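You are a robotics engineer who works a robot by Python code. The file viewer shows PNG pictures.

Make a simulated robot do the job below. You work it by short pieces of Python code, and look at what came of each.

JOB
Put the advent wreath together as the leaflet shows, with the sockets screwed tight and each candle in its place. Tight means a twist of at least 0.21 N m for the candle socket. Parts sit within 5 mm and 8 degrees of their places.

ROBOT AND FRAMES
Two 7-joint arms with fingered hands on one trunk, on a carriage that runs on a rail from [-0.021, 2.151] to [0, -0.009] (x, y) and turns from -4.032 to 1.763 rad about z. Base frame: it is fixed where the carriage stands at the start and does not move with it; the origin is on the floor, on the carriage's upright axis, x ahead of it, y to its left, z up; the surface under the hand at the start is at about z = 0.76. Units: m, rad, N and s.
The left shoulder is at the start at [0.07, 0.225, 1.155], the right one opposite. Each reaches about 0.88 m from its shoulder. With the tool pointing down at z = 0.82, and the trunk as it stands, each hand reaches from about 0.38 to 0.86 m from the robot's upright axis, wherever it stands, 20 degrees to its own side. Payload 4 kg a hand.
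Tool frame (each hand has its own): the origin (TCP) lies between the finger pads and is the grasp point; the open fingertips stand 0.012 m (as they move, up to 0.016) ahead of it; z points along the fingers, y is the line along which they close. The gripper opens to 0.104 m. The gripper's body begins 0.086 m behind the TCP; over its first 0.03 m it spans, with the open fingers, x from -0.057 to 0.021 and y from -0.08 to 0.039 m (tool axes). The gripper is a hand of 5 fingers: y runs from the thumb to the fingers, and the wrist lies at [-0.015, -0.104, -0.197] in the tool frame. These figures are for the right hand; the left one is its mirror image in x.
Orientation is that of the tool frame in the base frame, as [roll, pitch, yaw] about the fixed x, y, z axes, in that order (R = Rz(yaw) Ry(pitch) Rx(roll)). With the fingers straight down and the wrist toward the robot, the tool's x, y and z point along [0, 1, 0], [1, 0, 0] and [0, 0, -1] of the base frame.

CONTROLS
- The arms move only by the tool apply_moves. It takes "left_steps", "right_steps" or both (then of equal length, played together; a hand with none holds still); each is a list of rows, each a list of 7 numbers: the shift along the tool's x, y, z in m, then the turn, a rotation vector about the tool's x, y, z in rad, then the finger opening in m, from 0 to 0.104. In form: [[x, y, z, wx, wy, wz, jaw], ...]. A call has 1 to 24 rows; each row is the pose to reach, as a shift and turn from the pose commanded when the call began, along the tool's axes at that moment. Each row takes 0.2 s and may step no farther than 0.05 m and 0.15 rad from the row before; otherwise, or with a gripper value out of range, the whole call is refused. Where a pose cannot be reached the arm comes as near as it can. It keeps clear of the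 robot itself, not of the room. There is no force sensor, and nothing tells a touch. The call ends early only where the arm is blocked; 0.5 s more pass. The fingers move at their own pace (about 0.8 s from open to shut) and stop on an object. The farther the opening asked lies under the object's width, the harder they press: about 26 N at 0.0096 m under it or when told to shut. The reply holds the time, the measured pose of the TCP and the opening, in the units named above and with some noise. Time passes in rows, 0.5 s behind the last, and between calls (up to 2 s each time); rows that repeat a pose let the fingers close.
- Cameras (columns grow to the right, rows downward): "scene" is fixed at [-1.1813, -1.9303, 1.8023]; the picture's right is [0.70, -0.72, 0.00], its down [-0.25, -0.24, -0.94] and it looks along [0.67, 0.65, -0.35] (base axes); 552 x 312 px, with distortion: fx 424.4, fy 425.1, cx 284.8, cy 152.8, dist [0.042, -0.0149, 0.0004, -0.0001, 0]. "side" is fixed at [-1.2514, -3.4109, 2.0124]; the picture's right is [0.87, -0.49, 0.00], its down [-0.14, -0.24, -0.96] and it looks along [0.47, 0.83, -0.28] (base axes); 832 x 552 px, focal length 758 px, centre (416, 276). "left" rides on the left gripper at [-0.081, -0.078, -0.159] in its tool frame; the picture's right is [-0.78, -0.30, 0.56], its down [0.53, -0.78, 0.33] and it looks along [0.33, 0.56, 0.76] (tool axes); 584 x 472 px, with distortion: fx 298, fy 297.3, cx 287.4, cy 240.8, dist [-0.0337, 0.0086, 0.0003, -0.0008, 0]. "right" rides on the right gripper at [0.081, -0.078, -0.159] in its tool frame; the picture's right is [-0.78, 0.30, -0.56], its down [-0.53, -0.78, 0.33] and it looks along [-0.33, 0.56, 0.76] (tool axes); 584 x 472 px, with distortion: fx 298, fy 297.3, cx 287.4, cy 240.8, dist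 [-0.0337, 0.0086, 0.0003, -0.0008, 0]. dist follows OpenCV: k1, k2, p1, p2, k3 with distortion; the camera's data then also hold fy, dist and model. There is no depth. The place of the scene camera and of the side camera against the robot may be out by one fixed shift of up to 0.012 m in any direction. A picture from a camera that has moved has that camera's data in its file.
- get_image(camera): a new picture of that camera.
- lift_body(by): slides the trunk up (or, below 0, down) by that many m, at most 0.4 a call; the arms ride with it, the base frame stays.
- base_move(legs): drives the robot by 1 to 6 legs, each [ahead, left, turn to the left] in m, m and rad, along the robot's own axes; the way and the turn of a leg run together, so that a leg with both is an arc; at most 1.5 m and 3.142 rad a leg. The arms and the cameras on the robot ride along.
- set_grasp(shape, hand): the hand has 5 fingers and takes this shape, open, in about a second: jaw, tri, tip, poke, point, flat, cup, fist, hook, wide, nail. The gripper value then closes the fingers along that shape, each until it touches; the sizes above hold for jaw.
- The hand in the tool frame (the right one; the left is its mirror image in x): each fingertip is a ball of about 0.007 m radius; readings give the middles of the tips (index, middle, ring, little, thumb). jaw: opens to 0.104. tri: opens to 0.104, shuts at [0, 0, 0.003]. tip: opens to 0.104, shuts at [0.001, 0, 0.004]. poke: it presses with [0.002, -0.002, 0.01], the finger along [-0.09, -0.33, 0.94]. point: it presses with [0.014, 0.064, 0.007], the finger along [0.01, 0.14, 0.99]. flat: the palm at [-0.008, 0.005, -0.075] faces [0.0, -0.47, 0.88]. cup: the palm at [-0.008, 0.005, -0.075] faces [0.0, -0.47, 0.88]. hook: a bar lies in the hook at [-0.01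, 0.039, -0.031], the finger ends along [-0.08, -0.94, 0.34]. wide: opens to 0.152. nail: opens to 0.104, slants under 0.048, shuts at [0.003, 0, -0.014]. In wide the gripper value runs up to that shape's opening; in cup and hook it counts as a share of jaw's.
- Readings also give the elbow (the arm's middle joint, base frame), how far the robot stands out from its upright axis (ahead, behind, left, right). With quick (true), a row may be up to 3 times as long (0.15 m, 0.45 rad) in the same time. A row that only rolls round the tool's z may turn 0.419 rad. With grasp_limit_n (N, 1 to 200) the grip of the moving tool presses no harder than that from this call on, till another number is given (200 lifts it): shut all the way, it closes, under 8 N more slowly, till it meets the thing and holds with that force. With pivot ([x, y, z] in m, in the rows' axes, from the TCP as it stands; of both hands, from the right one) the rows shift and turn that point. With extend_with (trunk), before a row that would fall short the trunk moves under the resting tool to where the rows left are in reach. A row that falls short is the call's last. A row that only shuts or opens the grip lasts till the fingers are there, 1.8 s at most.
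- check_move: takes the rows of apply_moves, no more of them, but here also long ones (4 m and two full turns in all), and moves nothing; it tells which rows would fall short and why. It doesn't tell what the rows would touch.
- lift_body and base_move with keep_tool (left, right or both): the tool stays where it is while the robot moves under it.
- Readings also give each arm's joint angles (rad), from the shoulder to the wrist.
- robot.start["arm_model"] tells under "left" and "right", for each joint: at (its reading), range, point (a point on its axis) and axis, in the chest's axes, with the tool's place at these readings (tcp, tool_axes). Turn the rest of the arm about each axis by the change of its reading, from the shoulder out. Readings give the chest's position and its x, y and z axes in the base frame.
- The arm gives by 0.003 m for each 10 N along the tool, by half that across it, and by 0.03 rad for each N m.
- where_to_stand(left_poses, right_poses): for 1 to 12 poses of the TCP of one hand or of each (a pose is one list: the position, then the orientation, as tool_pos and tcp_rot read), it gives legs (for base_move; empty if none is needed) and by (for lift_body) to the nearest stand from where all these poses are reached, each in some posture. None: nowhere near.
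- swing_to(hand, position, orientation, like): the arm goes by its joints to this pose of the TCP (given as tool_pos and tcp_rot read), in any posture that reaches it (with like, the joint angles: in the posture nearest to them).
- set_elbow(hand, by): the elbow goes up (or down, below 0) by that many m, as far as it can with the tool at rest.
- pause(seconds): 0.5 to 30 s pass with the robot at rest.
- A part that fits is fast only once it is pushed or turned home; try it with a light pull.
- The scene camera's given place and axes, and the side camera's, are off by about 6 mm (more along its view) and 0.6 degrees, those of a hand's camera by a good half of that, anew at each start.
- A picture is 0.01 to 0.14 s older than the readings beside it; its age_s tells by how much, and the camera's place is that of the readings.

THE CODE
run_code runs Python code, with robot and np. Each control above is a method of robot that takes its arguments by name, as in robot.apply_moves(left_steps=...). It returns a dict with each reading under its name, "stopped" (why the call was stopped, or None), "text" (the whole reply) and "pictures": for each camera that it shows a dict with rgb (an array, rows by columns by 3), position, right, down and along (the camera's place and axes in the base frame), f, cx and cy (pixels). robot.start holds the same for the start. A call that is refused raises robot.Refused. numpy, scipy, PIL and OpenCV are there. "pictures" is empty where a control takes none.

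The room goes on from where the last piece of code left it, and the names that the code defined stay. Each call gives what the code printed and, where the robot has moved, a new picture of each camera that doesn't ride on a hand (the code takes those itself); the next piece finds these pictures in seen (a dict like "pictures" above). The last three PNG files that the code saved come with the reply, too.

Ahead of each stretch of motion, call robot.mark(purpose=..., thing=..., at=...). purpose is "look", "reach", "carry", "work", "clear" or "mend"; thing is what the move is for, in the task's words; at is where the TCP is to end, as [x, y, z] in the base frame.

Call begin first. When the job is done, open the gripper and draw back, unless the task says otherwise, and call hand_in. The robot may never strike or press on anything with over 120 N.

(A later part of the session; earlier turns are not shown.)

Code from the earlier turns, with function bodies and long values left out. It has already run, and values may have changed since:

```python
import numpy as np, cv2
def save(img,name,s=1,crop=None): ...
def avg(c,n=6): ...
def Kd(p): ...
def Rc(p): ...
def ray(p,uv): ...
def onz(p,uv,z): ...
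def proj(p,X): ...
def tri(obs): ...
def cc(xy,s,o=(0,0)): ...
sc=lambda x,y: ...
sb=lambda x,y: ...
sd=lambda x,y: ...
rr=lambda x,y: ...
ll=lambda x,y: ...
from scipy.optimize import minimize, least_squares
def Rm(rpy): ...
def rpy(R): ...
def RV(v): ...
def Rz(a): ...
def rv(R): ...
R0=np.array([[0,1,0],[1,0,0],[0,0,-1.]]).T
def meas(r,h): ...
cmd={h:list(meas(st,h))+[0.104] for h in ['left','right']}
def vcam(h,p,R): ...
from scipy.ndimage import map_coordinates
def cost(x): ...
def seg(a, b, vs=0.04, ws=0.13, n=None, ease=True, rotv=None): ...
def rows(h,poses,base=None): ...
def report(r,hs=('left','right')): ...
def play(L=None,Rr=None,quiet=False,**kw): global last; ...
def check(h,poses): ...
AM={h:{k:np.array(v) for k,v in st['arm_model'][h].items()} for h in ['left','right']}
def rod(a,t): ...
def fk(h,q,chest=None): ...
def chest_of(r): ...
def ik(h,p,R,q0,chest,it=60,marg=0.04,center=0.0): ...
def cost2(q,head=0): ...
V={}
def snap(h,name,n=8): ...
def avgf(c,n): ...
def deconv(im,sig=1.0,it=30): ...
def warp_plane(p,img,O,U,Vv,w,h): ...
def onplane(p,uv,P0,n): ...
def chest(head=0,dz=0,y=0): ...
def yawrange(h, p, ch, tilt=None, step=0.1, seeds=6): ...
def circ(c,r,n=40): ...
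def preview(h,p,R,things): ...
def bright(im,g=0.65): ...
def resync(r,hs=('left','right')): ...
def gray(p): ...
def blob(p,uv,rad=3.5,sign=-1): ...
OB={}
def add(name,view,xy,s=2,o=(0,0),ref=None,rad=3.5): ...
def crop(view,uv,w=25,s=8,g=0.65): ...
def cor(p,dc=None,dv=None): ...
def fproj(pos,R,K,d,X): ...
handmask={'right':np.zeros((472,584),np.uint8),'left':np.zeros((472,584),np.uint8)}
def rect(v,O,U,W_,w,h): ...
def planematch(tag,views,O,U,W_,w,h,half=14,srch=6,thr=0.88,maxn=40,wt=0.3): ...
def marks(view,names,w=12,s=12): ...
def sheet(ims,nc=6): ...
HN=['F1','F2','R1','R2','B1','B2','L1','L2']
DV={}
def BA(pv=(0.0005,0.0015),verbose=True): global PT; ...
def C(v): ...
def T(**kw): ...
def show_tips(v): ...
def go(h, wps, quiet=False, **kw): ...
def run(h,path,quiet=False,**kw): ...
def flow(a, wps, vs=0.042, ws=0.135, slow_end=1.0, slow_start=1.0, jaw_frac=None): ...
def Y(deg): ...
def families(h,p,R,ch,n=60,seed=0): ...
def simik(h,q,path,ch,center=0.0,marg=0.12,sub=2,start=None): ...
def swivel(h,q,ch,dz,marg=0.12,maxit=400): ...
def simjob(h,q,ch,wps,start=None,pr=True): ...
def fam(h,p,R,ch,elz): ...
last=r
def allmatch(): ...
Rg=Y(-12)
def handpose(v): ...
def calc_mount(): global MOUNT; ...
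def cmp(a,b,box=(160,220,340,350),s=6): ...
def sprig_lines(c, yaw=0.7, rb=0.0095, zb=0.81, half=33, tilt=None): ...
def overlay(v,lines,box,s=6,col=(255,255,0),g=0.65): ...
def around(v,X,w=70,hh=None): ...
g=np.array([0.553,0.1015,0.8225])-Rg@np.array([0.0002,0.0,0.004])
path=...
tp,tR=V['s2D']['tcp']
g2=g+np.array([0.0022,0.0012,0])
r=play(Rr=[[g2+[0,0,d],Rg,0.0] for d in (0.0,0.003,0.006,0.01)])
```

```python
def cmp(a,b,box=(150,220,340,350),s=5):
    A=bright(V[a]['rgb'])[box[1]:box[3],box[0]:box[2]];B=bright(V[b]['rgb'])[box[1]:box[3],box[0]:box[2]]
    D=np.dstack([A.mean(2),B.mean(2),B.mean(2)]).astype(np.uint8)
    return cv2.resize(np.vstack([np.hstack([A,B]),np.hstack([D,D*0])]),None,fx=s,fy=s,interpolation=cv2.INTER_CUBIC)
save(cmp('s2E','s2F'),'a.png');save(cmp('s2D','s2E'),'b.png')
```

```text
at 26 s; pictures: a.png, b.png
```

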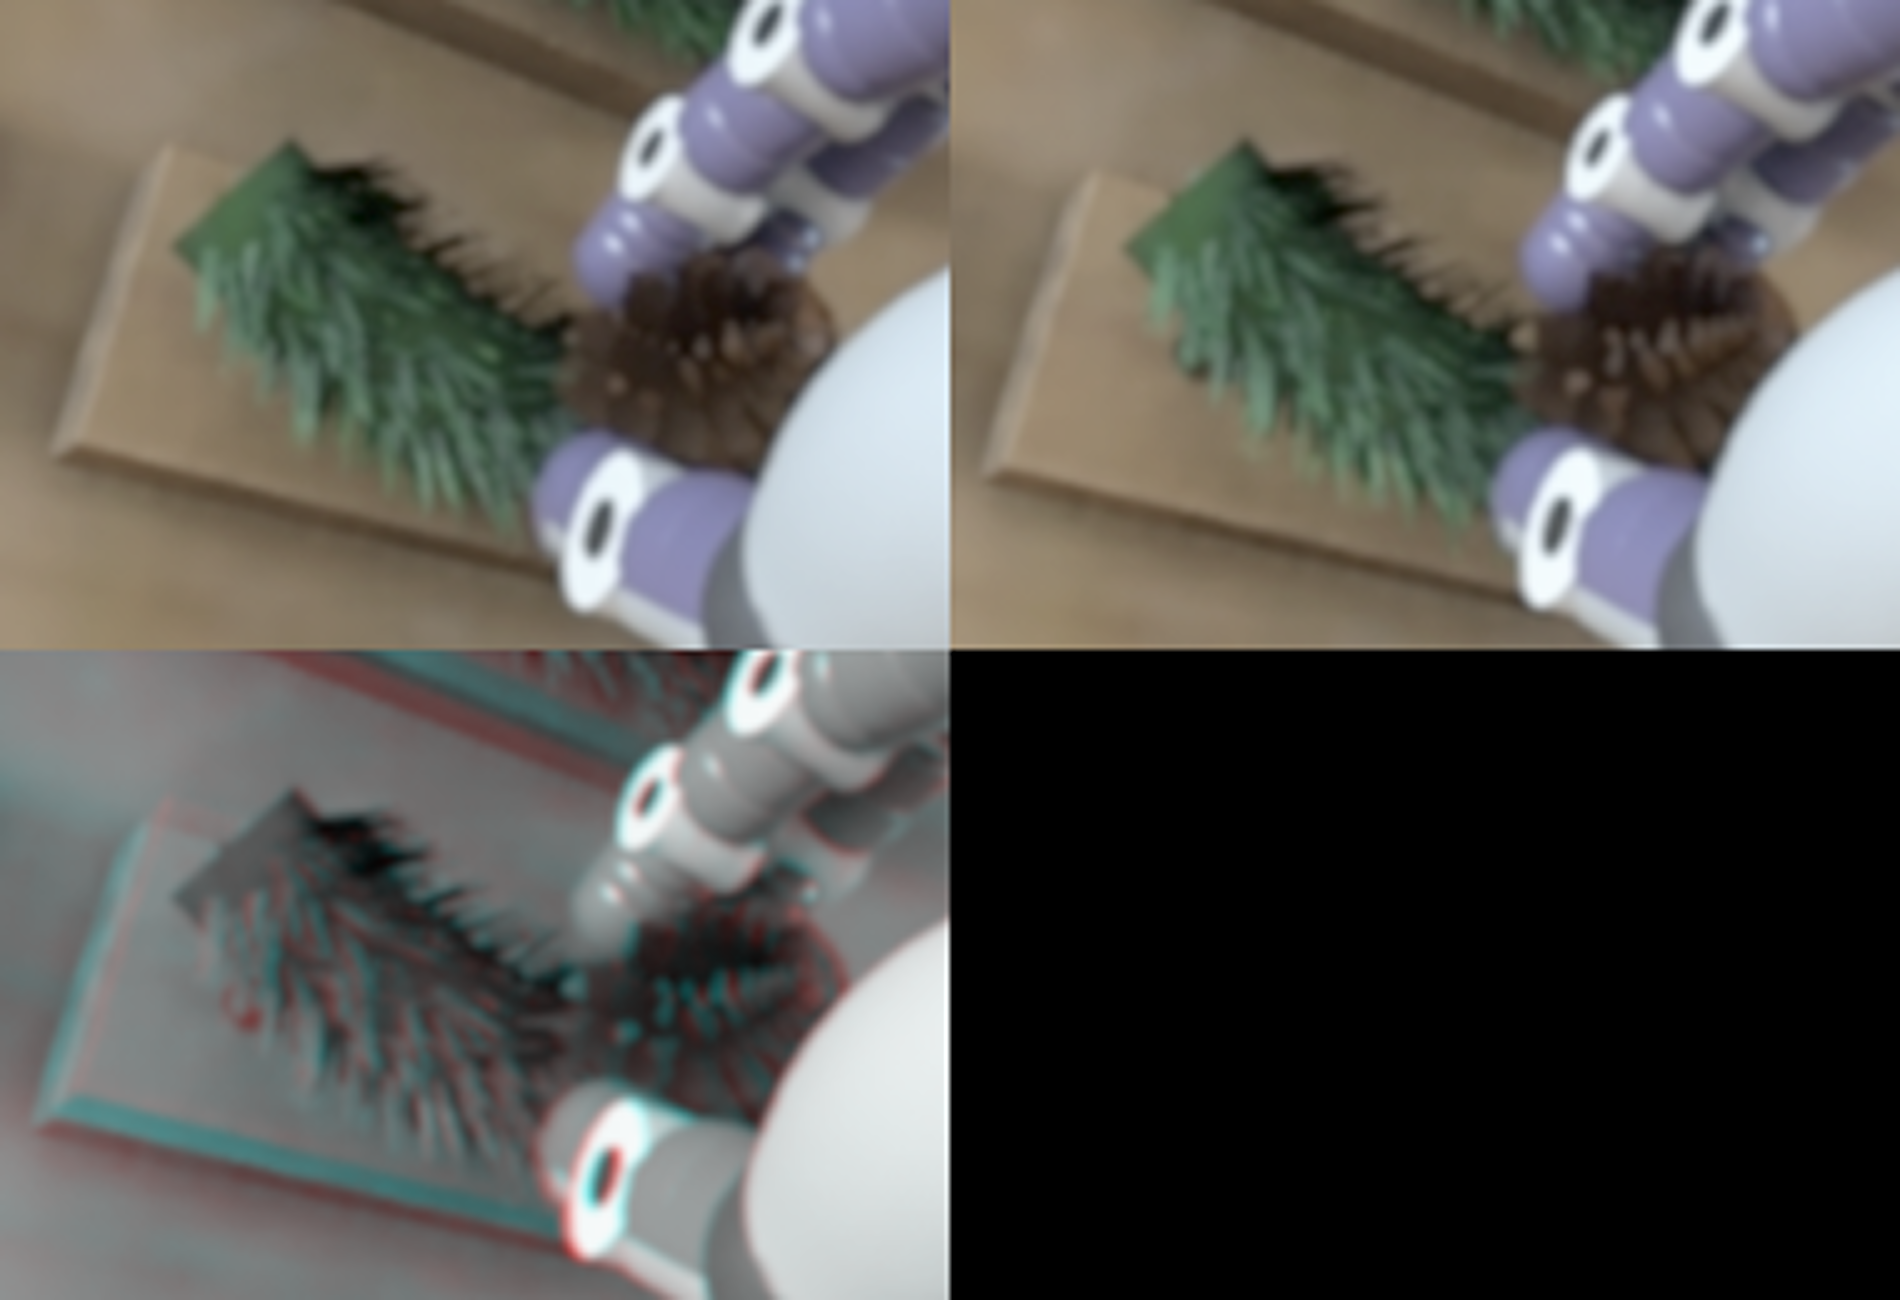

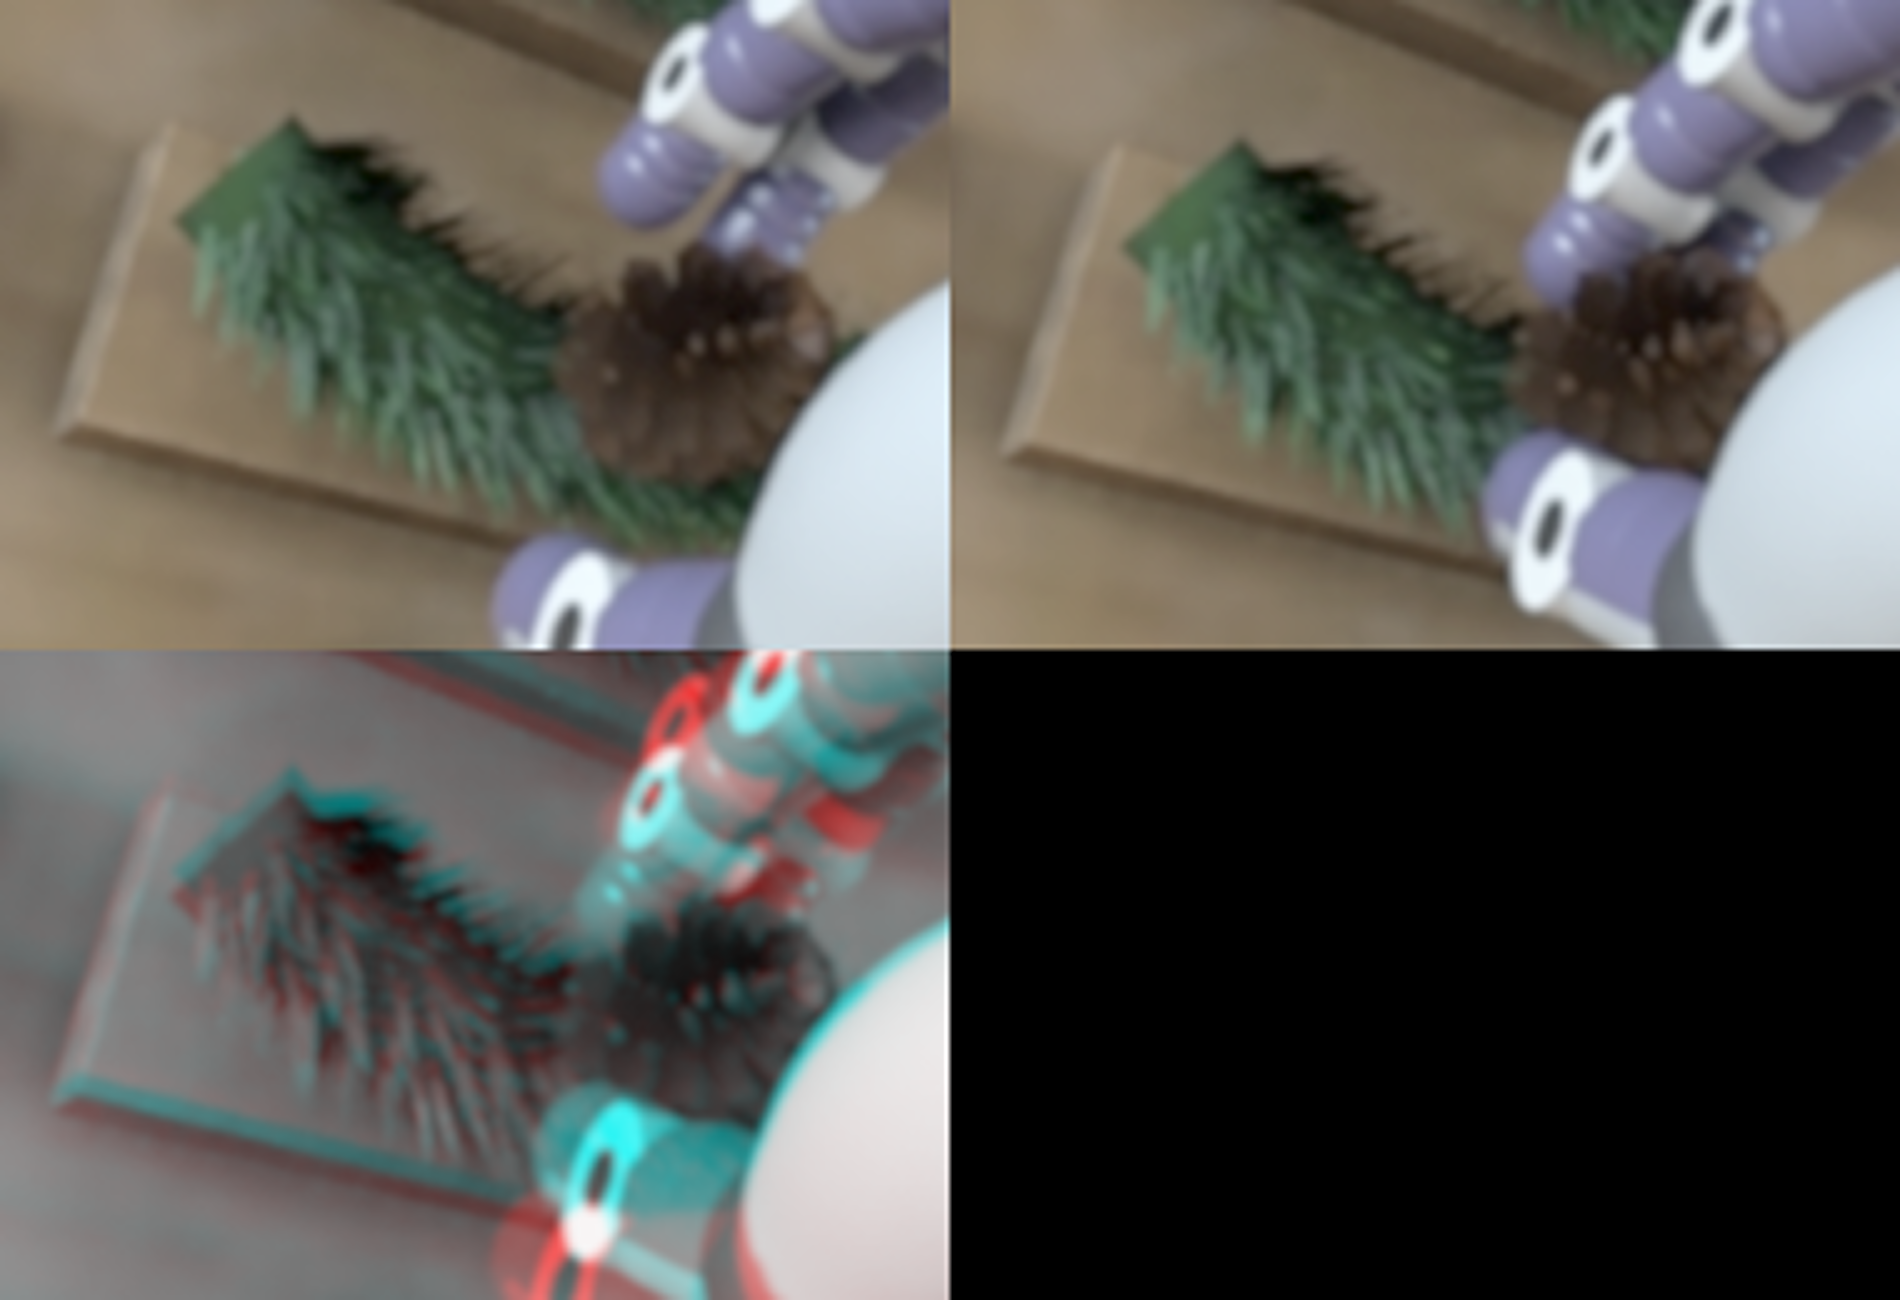

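```python
robot.mark(purpose='carry',thing='cone sprig',at=[0.48,-0.52,0.83])
r=play(Rr=[[g2+[0,0,d],Rg,0.0] for d in (0.014,0.02,0.03,0.045,0.06,0.07)])
print(r['right_fingertips'])
snap('right','s2G',12)
save(cmp('s2E','s2G'),'a.png');save(bright(V['s2G']['rgb']),'b.png',2)
```

```text
right pos [0.5541 0.1036 0.8973] err mm [-1.1  1.1  0.8] rot err [ 0.001 -0.001 -0.   ] gap 0.0184 q [1.119, 0.38, -1.436, 1.724, 0.518, -1.738, 1.759]
[[0.0089, 0.0142, 0.0035], [-0.008, 0.0206, 0.0044], [-0.0253, -0.0035, -0.0664], [-0.0376, -0.0063, -0.0708], [-0.0007, -0.0146, 0.0016]]
at 28 s; pictures: scene, side, a.png, b.png
```

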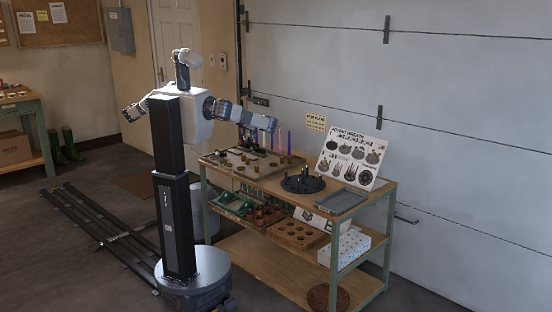

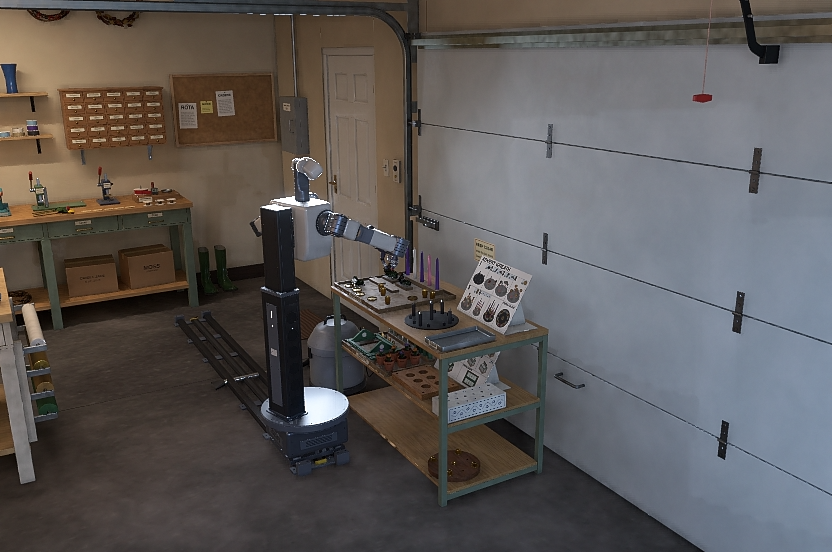

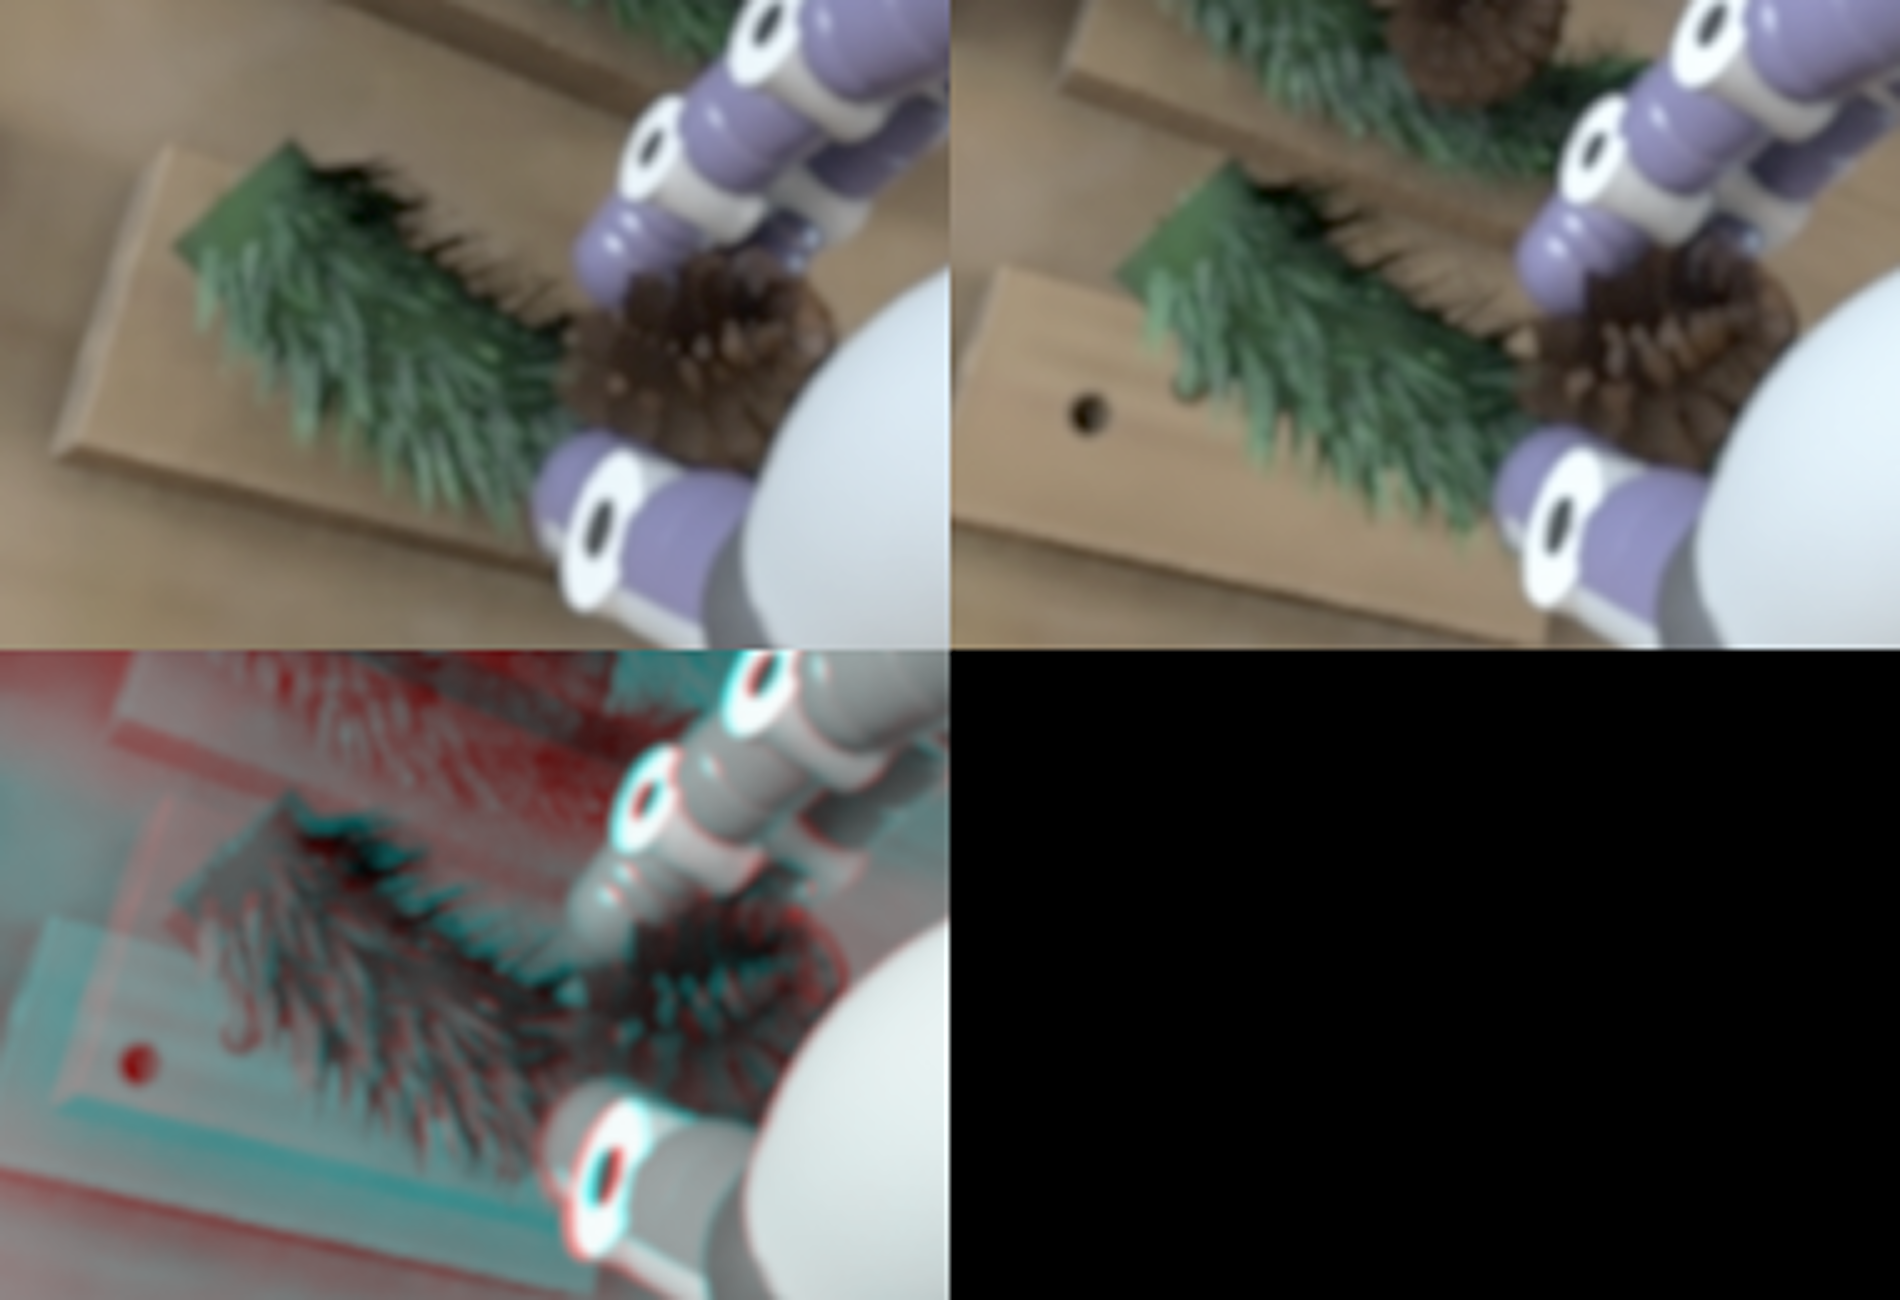

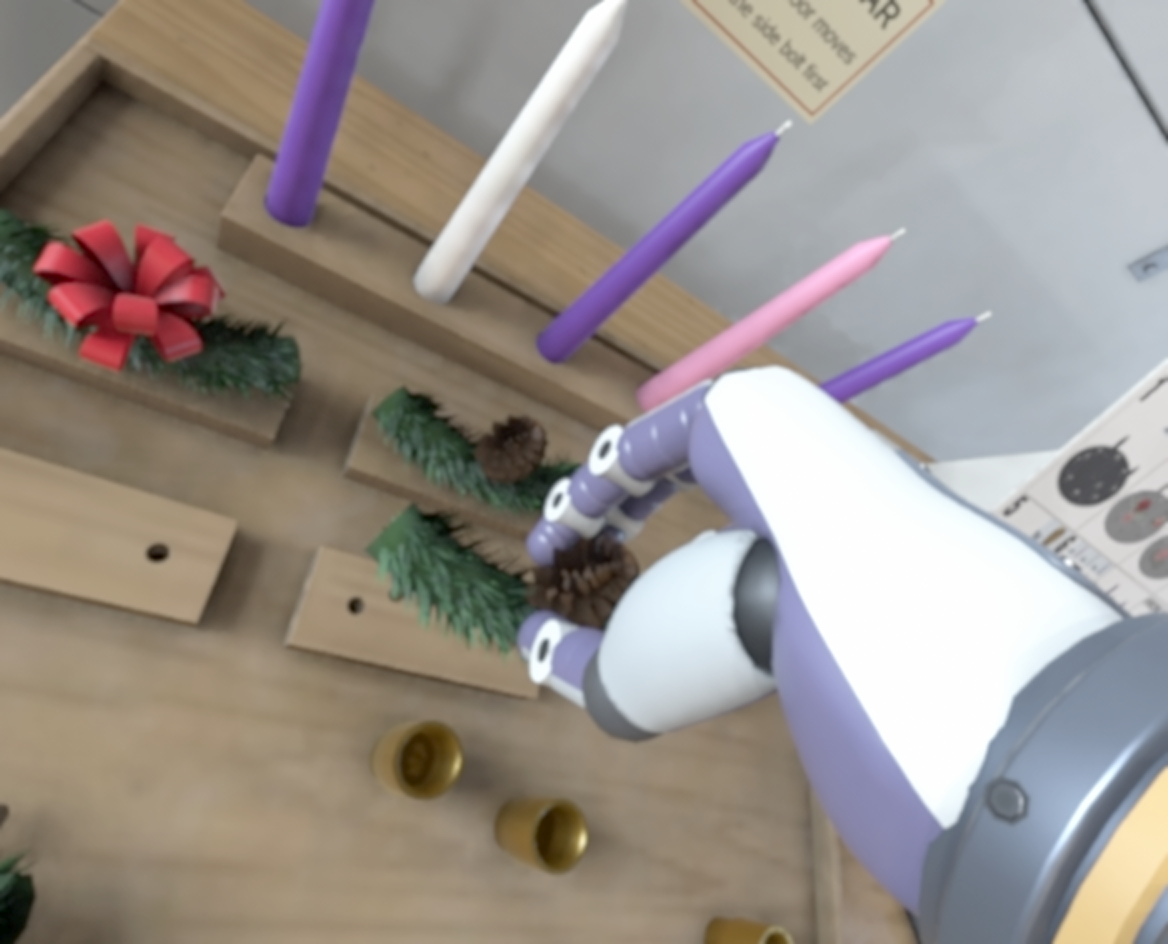

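```python
def locate(v,pts,uvs,wts=None,pv=(0.0006,0.002),pr=True):
    p0=cor(V[v]);pts=np.array(pts);uvs=np.array(uvs);w=np.ones(len(pts))*0.3 if wts is None else np.array(wts)
    def f(d):
        p=cor(V[v],dv=d);return np.r_[((fproj(p['position'],Rc(p),*Kd(p),pts)-uvs)/w[:,None]).ravel(),d/np.array([pv[0]]*3+[pv[1]]*3)]
    o=least_squares(f,np.zeros(6),x_scale=1e-3,loss='soft_l1',f_scale=2);DV[v]=o.x
    if pr: print(v,'dv',np.round(o.x*1000,2),'res',np.round(f(o.x)[:-6].reshape(-1,2)*w[:,None],2).tolist())
def auto_add(v,names,ref=None,rad=5):
    for n in names:
        uv=proj(C(v),PT[n])[0]
        if 6<uv[0]<578 and 6<uv[1]<466 and not handmask[V[v]['hand']][int(uv[1]),int(uv[0])]:
            OB[n][v]=blob(V[v],uv,rad,-1)
def track_from(va,vb,names,half=9):
    # transfer observations from a close view by template matching
    A=gray(V[va]);B=gray(V[vb])
    for n in names:
        if va not in OB[n]: continue
        ua=OB[n][va];g_=proj(C(vb),PT[n])[0]-proj(C(va),PT[n])[0]+ua
        o,s,e=cv2.calcOpticalFlowPyrLK(A.astype(np.uint8),B.astype(np.uint8),np.float32([[ua]]),np.float32([[g_]]),winSize=(2*half+1,)*2,maxLevel=0,flags=cv2.OPTFLOW_USE_INITIAL_FLOW)
        if s[0,0] and np.linalg.norm(o[0,0]-g_)<3: OB[n][vb]=o[0,0].astype(float)
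for v in ['s2D','s2E','s2F']:
    track_from('s2A',v,['w1','w2','e1','e2','e3','h1'])
track_from('s2C','s2G',['w1','w2','w3','e1','e2','h1','sBR'])
add('h3','s2G',(355,606),ref=-1,rad=5.5)
BA(verbose=True);calc_mount()
h3=onz(C('s2G'),OB['h3']['s2G'],PT['h1'][2]);print('h1,h2,h3',PT['h1'],PT['h2'],h3)
print('stand corners',[onz(C('s2G'),cc(xy,2),PT['h1'][2]) for xy in [(321,547),(291,642),(537,694)]])
l7=lambda x,y:(C('l1'),cc((x,y),7,(425,195)));m7=lambda x,y:(C('l2'),cc((x,y),7,(420,60)))
print('berry pegA tip',tri([l7(398,287),m7(523,320),(C('r4'),cc((9,751),2))]),tri([l7(398,287),m7(523,320)]))
print('end1 centre',tri([l7(645,175),m7(752,170)]),'end2',tri([l7(225,905),m7(180,730)]))
for a,b in [((703,505),(693,420)),((677,590),(635,472)),((682,672),(620,540)),((588,695),(533,555)),((556,803),(481,659))]: print('berry',tri([l7(*a),m7(*b)]))
```

```text
DC [-1.9579  4.9068  3.2537 -0.042  -0.5074  0.0969] [ 2.5781  0.1105 -1.0313  1.4691  2.7579  3.2288]
sd [1.24 1.1  1.51 1.7  1.92 1.56 1.08 0.95 1.38 1.51 1.16 1.17]
l0 27 med 0.04 dv [ 0.05 -0.01  0.45 -0.08  0.65  0.82] [('w4', [-1.1, 0.0]), ('sBR', [-0.4, -1.1])]
l1 12 med 0.16 dv [-0.17  0.24 -0.35 -0.32 -0.88 -0.97] []
l2 5 med 0.2 dv [ 0.06 -0.1  -0.01  0.39  0.16  0.16] [('e2', [-2.1, 0.3])]
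leaf 60 med 0.02 dv [ 0.16 -0.24  0.04  1.3   0.15 -0.19] []
r0 23 med 0.11 dv [-0.28 -0.37 -0.07  1.52 -1.53  1.24] []
r1 58 med 0.03 dv [ 0.05  0.26  0.42 -1.48  0.48 -0.34] []
r2 13 med 0.09 dv [-0.18  0.53 -0.14 -1.93 -0.87 -0.31] []
r3 33 med 0.04 dv [ 0.01  0.1  -0.45  0.38 -0.12 -0.61] [('e1', [0.9, -1.2]), ('e2', [0.8, -0.8]), ('e3', [-1.2, 0.5])]
r4 32 med 0.06 dv [-0.12  0.12 -0.16  0.07  1.19 -0.34] [('e3', [-1.1, 0.0])]
s2A 6 med 0.2 dv [ 0.17 -0.22 -0.12  0.52  0.58  0.43] []
s2C 8 med 0.28 dv [ 0.27 -0.13  0.04  0.5   0.81  0.19] []
s2D 6 med 0.21 dv [ 0.08 -0.48  0.28  0.57 -0.01  0.53] []
s2E 6 med 0.38 dv [-0.51  0.54 -0.92 -0.65 -0.8   0.21] []
s2F 6 med 0.27 dv [ 0.26 -0.82  0.51  1.24  0.31  0.45] []
s2G 7 med 0.31 dv [ 0.15  0.7   0.54 -1.84  0.21 -0.81] []
h1,h2,h3 [0.5597 0.2184 0.7858] [0.5589 0.2946 0.786 ] [0.5606 0.1403 0.7858]
stand corners [array([0.5815, 0.1618, 0.7858]), array([0.5392, 0.1606, 0.7858]), array([0.5418, 0.0413, 0.7858])]
berry pegA tip (array([0.4686, 0.2272, 0.7784]), [0.0005, 0.0002, 0.0004]) (array([0.4691, 0.2268, 0.7775]), [0.0003, 0.0003])
end1 centre (array([0.4454, 0.2114, 0.8019]), [0.0002, 0.0002]) end2 (array([0.4512, 0.318 , 0.8012]), [0.0004, 0.0004])
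berry (array([0.4249, 0.25  , 0.8042]), [0.0003, 0.0003])
berry (array([0.4236, 0.2621, 0.8089]), [0.0001, 0.0001])
berry (array([0.4198, 0.2702, 0.8061]), [0.0001, 0.0001])
berry (array([0.4268, 0.2771, 0.8073]), [0.0, 0.0])
berry (array([0.4254, 0.2891, 0.799 ]), [0.0001, 0.0001])
at 28 s; pictures: none, as the robot has not moved
```

```python
def SE(R=np.eye(3),t=np.zeros(3)):
    M=np.eye(4);M[:3,:3]=R;M[:3,3]=t;return M
def ap(M,X): return np.asarray(X)@M[:3,:3].T+M[:3,3]
def camSE(p): return SE(Rc(p).T,p['position'])   # camera->base
inv=np.linalg.inv
# sprig frame: origin mid between peg tips; x toward the concave side; y along pegs; z up
PEG=np.array([[0,0.0382,0],[0,-0.0382,0]]);ZB=0.025;SAG=0.102*(1-np.cos(np.radians(22)))
def sprig_sdf(X,deco='cone',rb=0.0115):
    cx=0.102-SAG;dx=cx-X[...,0];ang=np.clip(np.arctan2(X[...,1],dx),-0.567,0.567)
    Cc=np.stack([cx-0.102*np.cos(ang),0.102*np.sin(ang),np.full(ang.shape,ZB)],-1)
    d=np.linalg.norm(X-Cc,axis=-1)-rb
    if deco=='cone': e=(np.linalg.norm((X-[-SAG,0,0.057])/[0.013,0.013,0.018],axis=-1)-1)*0.013
    elif deco=='bow': e=(np.linalg.norm((X-[-SAG-0.003,0,0.052])/[0.027,0.027,0.014],axis=-1)-1)*0.014
    else: e=(np.linalg.norm((X-[-SAG,0,0.048])/[0.012,0.022,0.010],axis=-1)-1)*0.01
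    return np.minimum(d,e)
def model_pts(v,Ms,deco='cone',step=1,margin=0.0015):
    p=C(v);box=proj(p,ap(Ms,np.array([[x,y,z] for x in(-.04,.04) for y in(-.07,.07) for z in(0,.08)])))
    x0,y0=np.maximum(box.min(0).astype(int),2);x1,y1=np.minimum(box.max(0).astype(int),[581,469])
    us,vs=np.meshgrid(np.arange(x0,x1,step),np.arange(y0,y1,step));uv=np.c_[us.ravel(),vs.ravel()].astype(float)
    n=cv2.undistortPoints(uv[:,None],*Kd(p))[:,0];D=np.c_[n,np.ones(len(n))]@Rc(p);D/=np.linalg.norm(D,axis=1)[:,None]
    Mi=inv(Ms);o=ap(Mi,p['position']);D=D@Mi[:3,:3].T;t=np.full(len(D),0.08);bd=np.full(len(D),1.);bt=t.copy()
    for i in range(120):
        d=sprig_sdf(o+D*t[:,None],deco);m=d<bd-1e-6;bd[m]=d[m];bt[m]=t[m];t=t+np.clip(d,0,0.02)*0.9
    ok=bd<margin;return uv[ok],(o+D*bt[:,None])[ok]
def sprigmask(v):
    im=cv2.GaussianBlur(V[v]['rgb'],(0,0),1.0).astype(np.float32);R_,G_,B_=im[...,0],im[...,1],im[...,2]
    hand=((B_>G_+4)&(B_>R_)&(B_>35)&(B_>G_*1.12))|(im.min(2)>105)
    hand=cv2.morphologyEx(hand.astype(np.uint8),cv2.MORPH_OPEN,np.ones((3,3),np.uint8))
    return cv2.dilate(hand,np.ones((9,9),np.uint8))==0
def feat(v,s1=0.7,s2=3.0):
    G=np.log(gray(V[v])+10);H=cv2.GaussianBlur(G,(0,0),s1)-cv2.GaussianBlur(G,(0,0),s2);return H/np.sqrt(cv2.GaussianBlur(H*H,(0,0),4)+0.03**2)
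def align(va,Ms,vb,Mb0,deco='cone',extra=None,pr=True,scales=((2,6),(1.2,4),(0.7,3))):
    # Ms: sprig pose in base at view va; Mb0: initial sprig pose in base at view vb
    uv,X=model_pts(va,Ms,deco);ma=sprigmask(va);mb=sprigmask(vb).astype(np.float32);ok=ma[uv[:,1].astype(int),uv[:,0].astype(int)];uv,X=uv[ok],X[ok]
    p=C(vb);K,d=Kd(p);R=Rc(p);cen=np.array([0,0,0.035]);x=np.zeros(6)
    def pose(x): return Mb0@SE(np.eye(3),cen+x[:3])@SE(RV(x[3:]))@SE(np.eye(3),-cen)
    for s1,s2 in scales:
        A=feat(va,s1,s2)[uv[:,1].astype(int),uv[:,0].astype(int)];B=feat(vb,s1,s2)
        u=fproj(p['position'],R,K,d,ap(pose(x),X));w=map_coordinates(mb,[u[:,1],u[:,0]],order=0)>0.5
        def f(x):
            u=fproj(p['position'],R,K,d,ap(pose(x),X[w]));e=map_coordinates(B,[u[:,1],u[:,0]],order=1)-A[w]
            return np.r_[e,x/np.array([.002]*3+[.05]*3)*1.0,(extra(pose(x)) if extra else [])]
        o=least_squares(f,x,x_scale=[1e-3]*3+[1e-2]*3,loss='soft_l1',f_scale=0.5,diff_step=None,max_nfev=40);x=o.x
    M=pose(x);u=fproj(p['position'],R,K,d,ap(M,X[w]));b=map_coordinates(B,[u[:,1],u[:,0]],order=1)
    cov=inv(o.jac.T@o.jac)*np.var(b-A[w])*10
    if pr:
        Jp=np.array([(ap(pose(x+1e-6*e),PEG)-ap(M,PEG)).ravel()/1e-6 for e in np.eye(6)]).T
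        print('align',va,vb,'n',w.sum(),'ncc %.2f'%np.corrcoef(b,A[w])[0,1],'d mm',np.round(x[:3]*1e3,2),'deg',np.round(np.degrees(x[3:]),2),'peg sd mm',np.round(np.sqrt(np.diag(Jp@cov@Jp.T))*1e3,2))
    return M
def carry(Ms,va,vb): return camSE(C(vb))@inv(camSE(C(va)))@Ms
ya=np.radians(1.0)
MsD=SE(Rz(ya),np.r_[h3[:2],0.778]-Rz(ya)@PEG[0])
ME=align('s2D',MsD,'s2E',MsD);print(ap(ME,PEG))
MF=align('s2D',MsD,'s2F',carry(ME,'s2E','s2F'));print(ap(MF,PEG))
MG=align('s2D',MsD,'s2G',carry(MF,'s2F','s2G'));print(ap(MG,PEG),np.degrees(rv(MG[:3,:3])))
MG2=align('s2E',ME,'s2G',MG);print(ap(MG2,PEG),np.degrees(rv(MG2[:3,:3])))
MC=align('s2D',MsD,'s2C',MsD);print(ap(MC,PEG),ap(MsD,PEG))
def peg_lines(M):
    L=[]
    for pg in PEG: L+=[ap(M,circ(pg,0.002,16)),ap(M,[pg,pg+[0,0,0.015]])]
    return L
def body_lines(M):
    L=[];cx=0.102-SAG;k=np.linspace(0,2*np.pi,25);rr_=0.102+0.0095*np.cos(k)
    for t in (-0.567,0,0.567): L.append(ap(M,np.c_[cx-rr_*np.cos(t),rr_*np.sin(t),ZB+0.0095*np.sin(k)]))
    return L
save(np.hstack([overlay(v,peg_lines(M)+body_lines(M),(165,235,255,335),10) for v,M in (('s2F',MF),('s2G',MG))]),'a.png')
```

```text
align s2D s2E n 4928 ncc 0.89 d mm [ 0.46 -0.04  1.09] deg [0.28 2.03 0.81] peg sd mm [0.14 0.12 0.23 0.3  0.12 0.42]
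[[0.5593 0.1404 0.7793]
 [0.5617 0.064  0.7789]]
align s2D s2F n 4919 ncc 0.70 d mm [-0.06 -0.68 -0.49] deg [ 2.27  2.29 -0.17] peg sd mm [0.25 0.24 0.43 0.56 0.27 0.82]
[[0.5598 0.1404 0.7872]
 [0.5615 0.0641 0.7839]]
align s2D s2G n 4951 ncc 0.66 d mm [-0.34  0.08 -0.67] deg [0.16 2.94 2.2 ] peg sd mm [0.26 0.28 0.46 0.58 0.31 0.84]
[[0.5538 0.1407 0.8506]
 [0.5584 0.0646 0.8465]] [2.8264 7.9775 3.6496]
align s2E s2G n 4906 ncc 0.71 d mm [0.1  0.02 0.01] deg [-0.04 -0.44  0.37] peg sd mm [0.23 0.26 0.43 0.51 0.3  0.81]
[[0.5539 0.1407 0.8505]
 [0.559  0.0646 0.8464]] [2.8269 7.5263 4.0087]
align s2D s2C n 6118 ncc 0.66 d mm [ 0.78 -0.52 -5.18] deg [2.83 0.9  0.51] peg sd mm [0.33 0.3  0.85 0.52 0.32 1.05]
[[0.5605 0.1415 0.7748]
 [0.5624 0.0652 0.771 ]] [[0.5606 0.1403 0.778 ]
 [0.5619 0.0639 0.778 ]]
at 28 s; pictures: a.png
```

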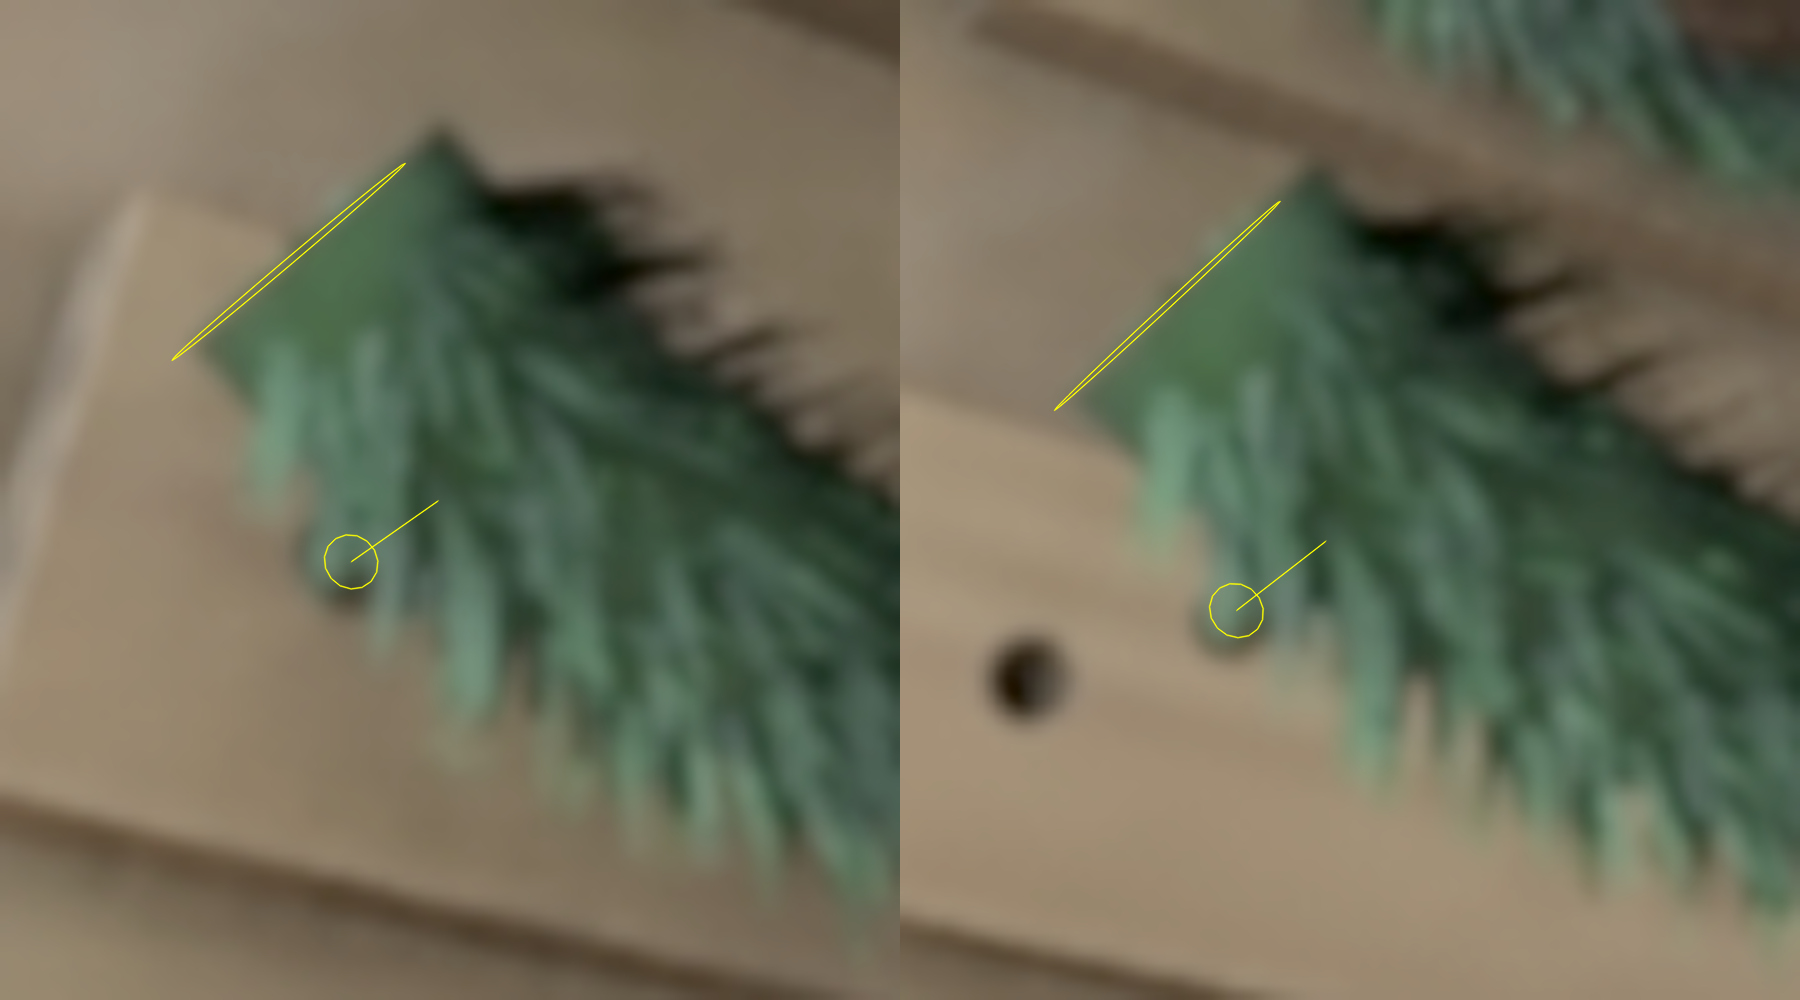

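```python
H=np.array([PT[n] for n in HN]);print(H)
def fitW(H):
    angs=np.radians([180-22,180+22,270-22,270+22,-22,22,90-22,90+22])
    o=least_squares(lambda x:np.r_[x[0]+x[3]*np.cos(x[2]+angs+np.tile([-1,1],4)*x[4])-H[:,0],x[1]+x[3]*np.sin(x[2]+angs+np.tile([-1,1],4)*x[4])-H[:,1]],[.51,-.42,-.3,.1,0]);return o.x,o.fun
wx,res_=fitW(H);print(wx,np.degrees(wx[2]),np.degrees(wx[4]),np.round(res_*1000,2))
WC=wx[:2].copy();WY=wx[2];ZH=H[:,2].mean()
q8=lambda v,xy2,xy:(C(v),np.array(np.round(np.array(xy2)/2))-25+(np.array(xy)+.5)/8-.5)
print('NL top',tri([q8('r1',(72,400),(190,82)),q8('r2',(145,788),(202,212))]))
print('FL top',tri([q8('r1',(325,285),(252,105)),q8('r2',(445,625),(288,168))]))
print('C top',tri([q8('r1',(320,430),(258,83)),q8('r2',(395,838),(305,238))]))
print('FR top',tri([q8('r1',(485,470),(275,137)),q8('r2',(560,862),(315,235))]))
for a in (135,45,-45,-135): print(a,WC+wx[3]*np.array([np.cos(WY+np.radians(a)),np.sin(WY+np.radians(a))]))
def slot(a,dz=0.0):
    t=WY+np.radians(a);return SE(Rz(t+np.pi),np.r_[WC+wx[3]*np.cos(np.radians(22)+wx[4])*np.array([np.cos(t),np.sin(t)]),ZH+dz])
def handSE(v): p,R=handpose(v);return SE(R,p)
INH=inv(handSE('s2G'))@MG2;print(INH)
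def hand_for(M,jaw=0.0): Hh=M@inv(INH);return [Hh[:3,3].copy(),Hh[:3,:3].copy(),jaw]
tg=hand_for(slot(270,0.02));print(tg[0],np.degrees(rv(tg[1]@R0.T)))
ch=chest_of(last)
path=flow(cmd['right'],[[[0.575,0.0,0.945],Y(0),0],[[0.58,-0.28,0.95],Y(28),0],[np.r_[tg[0][:2],0.945],tg[1],0],[np.r_[tg[0][:2],0.9],tg[1],0],tg])
def simp(path,h='right',every=3):
    o=simik(h,last[h+'_joint angles'],path,chest_of(last),sub=1,start=cmd[h]);lo,hi=AM[h]['range'].T
    for i,(q,e,el) in enumerate(o):
        if i%every==0 or i==len(o)-1: print(i,np.round(q,2),np.round(el,2),'%.4f'%e,'m %.2f'%np.minimum(q-lo,hi-q).min())
    return o
o=simp(path+[hand_for(slot(270,-0.012))]);print(len(path))
```

```text
[[ 0.4316 -0.3579  0.782 ]
 [ 0.4095 -0.4313  0.782 ]
 [ 0.4474 -0.5018  0.782 ]
 [ 0.5211 -0.5236  0.782 ]
 [ 0.5913 -0.4855  0.782 ]
 [ 0.6128 -0.4123  0.7819]
 [ 0.5752 -0.3417  0.782 ]
 [ 0.5019 -0.3198  0.782 ]]
[ 0.5114 -0.4217 -0.2902  0.1022 -0.0003] -16.62520474158093 -0.01581569671778438 [-0.15  0.04  0.11 -0.18 -0.06  0.39 -0.04 -0.1  -0.03 -0.    0.15  0.05 -0.06  0.09 -0.1  -0.1 ]
NL top (array([ 0.4631, -0.3321,  0.843 ]), [0.0001, 0.0001])
FL top (array([ 0.6004, -0.3734,  0.8419]), [0.0004, 0.0004])
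C top (array([ 0.5109, -0.422 ,  0.8644]), [0.0001, 0.0001])
FR top (array([ 0.5599, -0.5117,  0.8393]), [0.0004, 0.0004])
135 [ 0.4628 -0.3318]
45 [ 0.6013 -0.3731]
-45 [ 0.5599 -0.5117]
-135 [ 0.4214 -0.4703]
[[ 0.2776  0.9606 -0.0152  0.0001]
 [ 0.9522 -0.273   0.1373  0.0019]
 [ 0.1277 -0.0526 -0.9904  0.0501]
 [ 0.      0.      0.      1.    ]]
[ 0.4789 -0.5196  0.8514] [ 3.1462 -7.6598 57.2196]
0 [ 1.12  0.43 -1.43  1.77  0.53 -1.72  1.73] [ 0.44 -0.23  1.1 ] 0.0000 m 0.29
3 [ 1.17  0.85 -1.38  2.03  0.64 -1.49  1.44] [ 0.42 -0.36  1.14] 0.0000 m 0.48
6 [ 1.13  1.29 -1.37  2.12  0.8  -1.06  1.05] [ 0.33 -0.47  1.19] 0.0001 m 0.40
9 [ 1.1   1.61 -1.4   1.98  1.28 -0.66  0.31] [ 0.24 -0.52  1.24] 0.0000 m 0.53
12 [ 1.17  1.86 -1.59  1.79  2.19 -0.6  -0.91] [ 0.16 -0.53  1.26] 0.0000 m 0.67
15 [ 1.38  1.91 -1.82  1.42  2.58 -1.02 -1.64] [ 0.14 -0.54  1.25] 0.0000 m 0.28
18 [ 1.71  1.8  -2.34  1.23  2.74 -0.98 -1.9 ] [ 0.17 -0.53  1.21] 0.0001 m 0.12
19 [ 1.77  1.8  -2.45  1.25  2.74 -0.92 -1.93] [ 0.17 -0.53  1.21] 0.0214 m 0.12
19
at 28 s; pictures: none, as the robot has not moved
```

```python
qn=np.array(last['right_joint angles']);ch=chest_of(last)
full=path+[hand_for(slot(270,-0.012))]
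lo,hi=AM['right']['range'].T
for k in (0,4,7,10):
    o0=simik('right',qn,full[:k],ch,sub=1,start=cmd['right']) if k else [(qn,)]
    for de in (-0.06,-0.1,-0.14):
        q,el=swivel('right',o0[-1][0],ch,de)
        o=simik('right',q,full[k:],ch,sub=1,start=full[k-1] if k else cmd['right'])
        print(k,de,np.round(el,2),'end',np.round(o[-1][0],2),np.round(o[-1][2],2),'err %.4f'%max(x[1] for x in o),'marg %.2f'%min(np.minimum(x[0]-lo,hi-x[0]).min() for x in o))
```

```text
0 -0.06 [ 0.41 -0.2   1.03] end [ 1.77  1.8  -2.45  1.25  2.74 -0.92 -1.93] [ 0.17 -0.53  1.21] err 0.0214 marg 0.12
0 -0.1 [ 0.38 -0.19  1.  ] end [ 1.77  1.8  -2.45  1.25  2.74 -0.92 -1.93] [ 0.17 -0.53  1.21] err 0.0214 marg 0.12
0 -0.14 [ 0.32 -0.15  0.96] end [-0.39  0.85  0.76  1.15  1.66 -1.47 -1.58] [ 0.15 -0.47  1.03] err 0.0002 marg 0.16
4 -0.06 [ 0.4  -0.35  1.08] end [ 1.77  1.8  -2.45  1.25  2.74 -0.92 -1.93] [ 0.17 -0.53  1.21] err 0.0214 marg 0.12
4 -0.1 [ 0.38 -0.33  1.04] end [ 1.77  1.8  -2.45  1.25  2.74 -0.92 -1.93] [ 0.17 -0.53  1.21] err 0.0214 marg 0.12
4 -0.14 [ 0.36 -0.31  1.  ] end [-0.51  0.93  0.68  1.15  1.84 -1.36 -1.6 ] [ 0.14 -0.49  1.06] err 0.0002 marg 0.37
7 -0.06 [ 0.31 -0.47  1.13] end [ 1.77  1.8  -2.45  1.25  2.74 -0.92 -1.93] [ 0.17 -0.53  1.21] err 0.0214 marg 0.12
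7 -0.1 [ 0.3  -0.45  1.09] end [ 1.77  1.8  -2.45  1.25  2.74 -0.92 -1.93] [ 0.17 -0.53  1.21] err 0.0214 marg 0.12
7 -0.14 [ 0.29 -0.43  1.05] end [-0.51  0.93  0.68  1.15  1.83 -1.36 -1.6 ] [ 0.14 -0.49  1.06] err 0.0002 marg 0.42
10 -0.06 [ 0.24 -0.52  1.22] end [ 2.69  2.25 -2.43  1.16  1.76 -1.41 -1.58] [ 0.14 -0.48  1.05] err 0.0002 marg 0.13
10 -0.1 [ 0.24 -0.52  1.22] end [ 2.69  2.25 -2.43  1.16  1.76 -1.41 -1.58] [ 0.14 -0.48  1.05] err 0.0002 marg 0.13
10 -0.14 [ 0.24 -0.52  1.22] end [ 2.69  2.25 -2.43  1.16  1.76 -1.41 -1.58] [ 0.14 -0.48  1.05] err 0.0002 marg 0.13
at 28 s; pictures: none, as the robot has not moved
```

```python
r=robot.set_elbow(hand='right',by=-0.15);last=r;report(r,['right']);print(r['right_elbow'],r['stopped'],r['time_s'])
o=simp(full)
print(robot.check_move(right_steps=rows('right',full))['text'])
```

```text
right pos [0.5553 0.103  0.8975] err mm [0.1 0.5 1. ] rot err [ 0.001  0.001 -0.001] gap 0.0184 q [0.527, 0.038, -0.658, 1.723, -0.246, -1.836, 1.038]
[0.3095, -0.1383, 0.9501] None 29.9
0 [ 0.52  0.07 -0.64  1.77 -0.22 -1.84  1.  ] [ 0.31 -0.15  0.95] 0.0000 m 0.17
3 [ 0.46  0.35 -0.41  2.03  0.11 -1.8   0.7 ] [ 0.32 -0.25  0.95] 0.0000 m 0.21
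6 [ 0.23  0.66 -0.07  2.12  0.54 -1.58  0.4 ] [ 0.27 -0.37  0.98] 0.0001 m 0.39
9 [-0.06  0.86  0.34  1.98  1.   -1.37 -0.06] [ 0.22 -0.44  1.02] 0.0001 m 0.53
12 [-0.36  0.85  0.78  1.8   1.4  -1.4  -0.69] [ 0.15 -0.47  1.03] 0.0001 m 0.60
15 [-0.44  0.89  0.99  1.42  1.64 -1.64 -1.27] [ 0.14 -0.48  1.05] 0.0001 m 0.37
18 [-0.38  0.84  0.86  1.23  1.6  -1.56 -1.5 ] [ 0.15 -0.47  1.03] 0.0000 m 0.45
19 [-0.34  0.82  0.8   1.16  1.59 -1.52 -1.57] [ 0.15 -0.46  1.02] 0.0000 m 0.49
every row is in reach
right fingertips at the last pose, as now bent (base frame): [[0.479, -0.503, 0.817], [0.496, -0.508, 0.819], [0.493, -0.544, 0.885], [0.501, -0.552, 0.889], [0.47, -0.531, 0.815]]
at 30 s; pictures: scene, side
```

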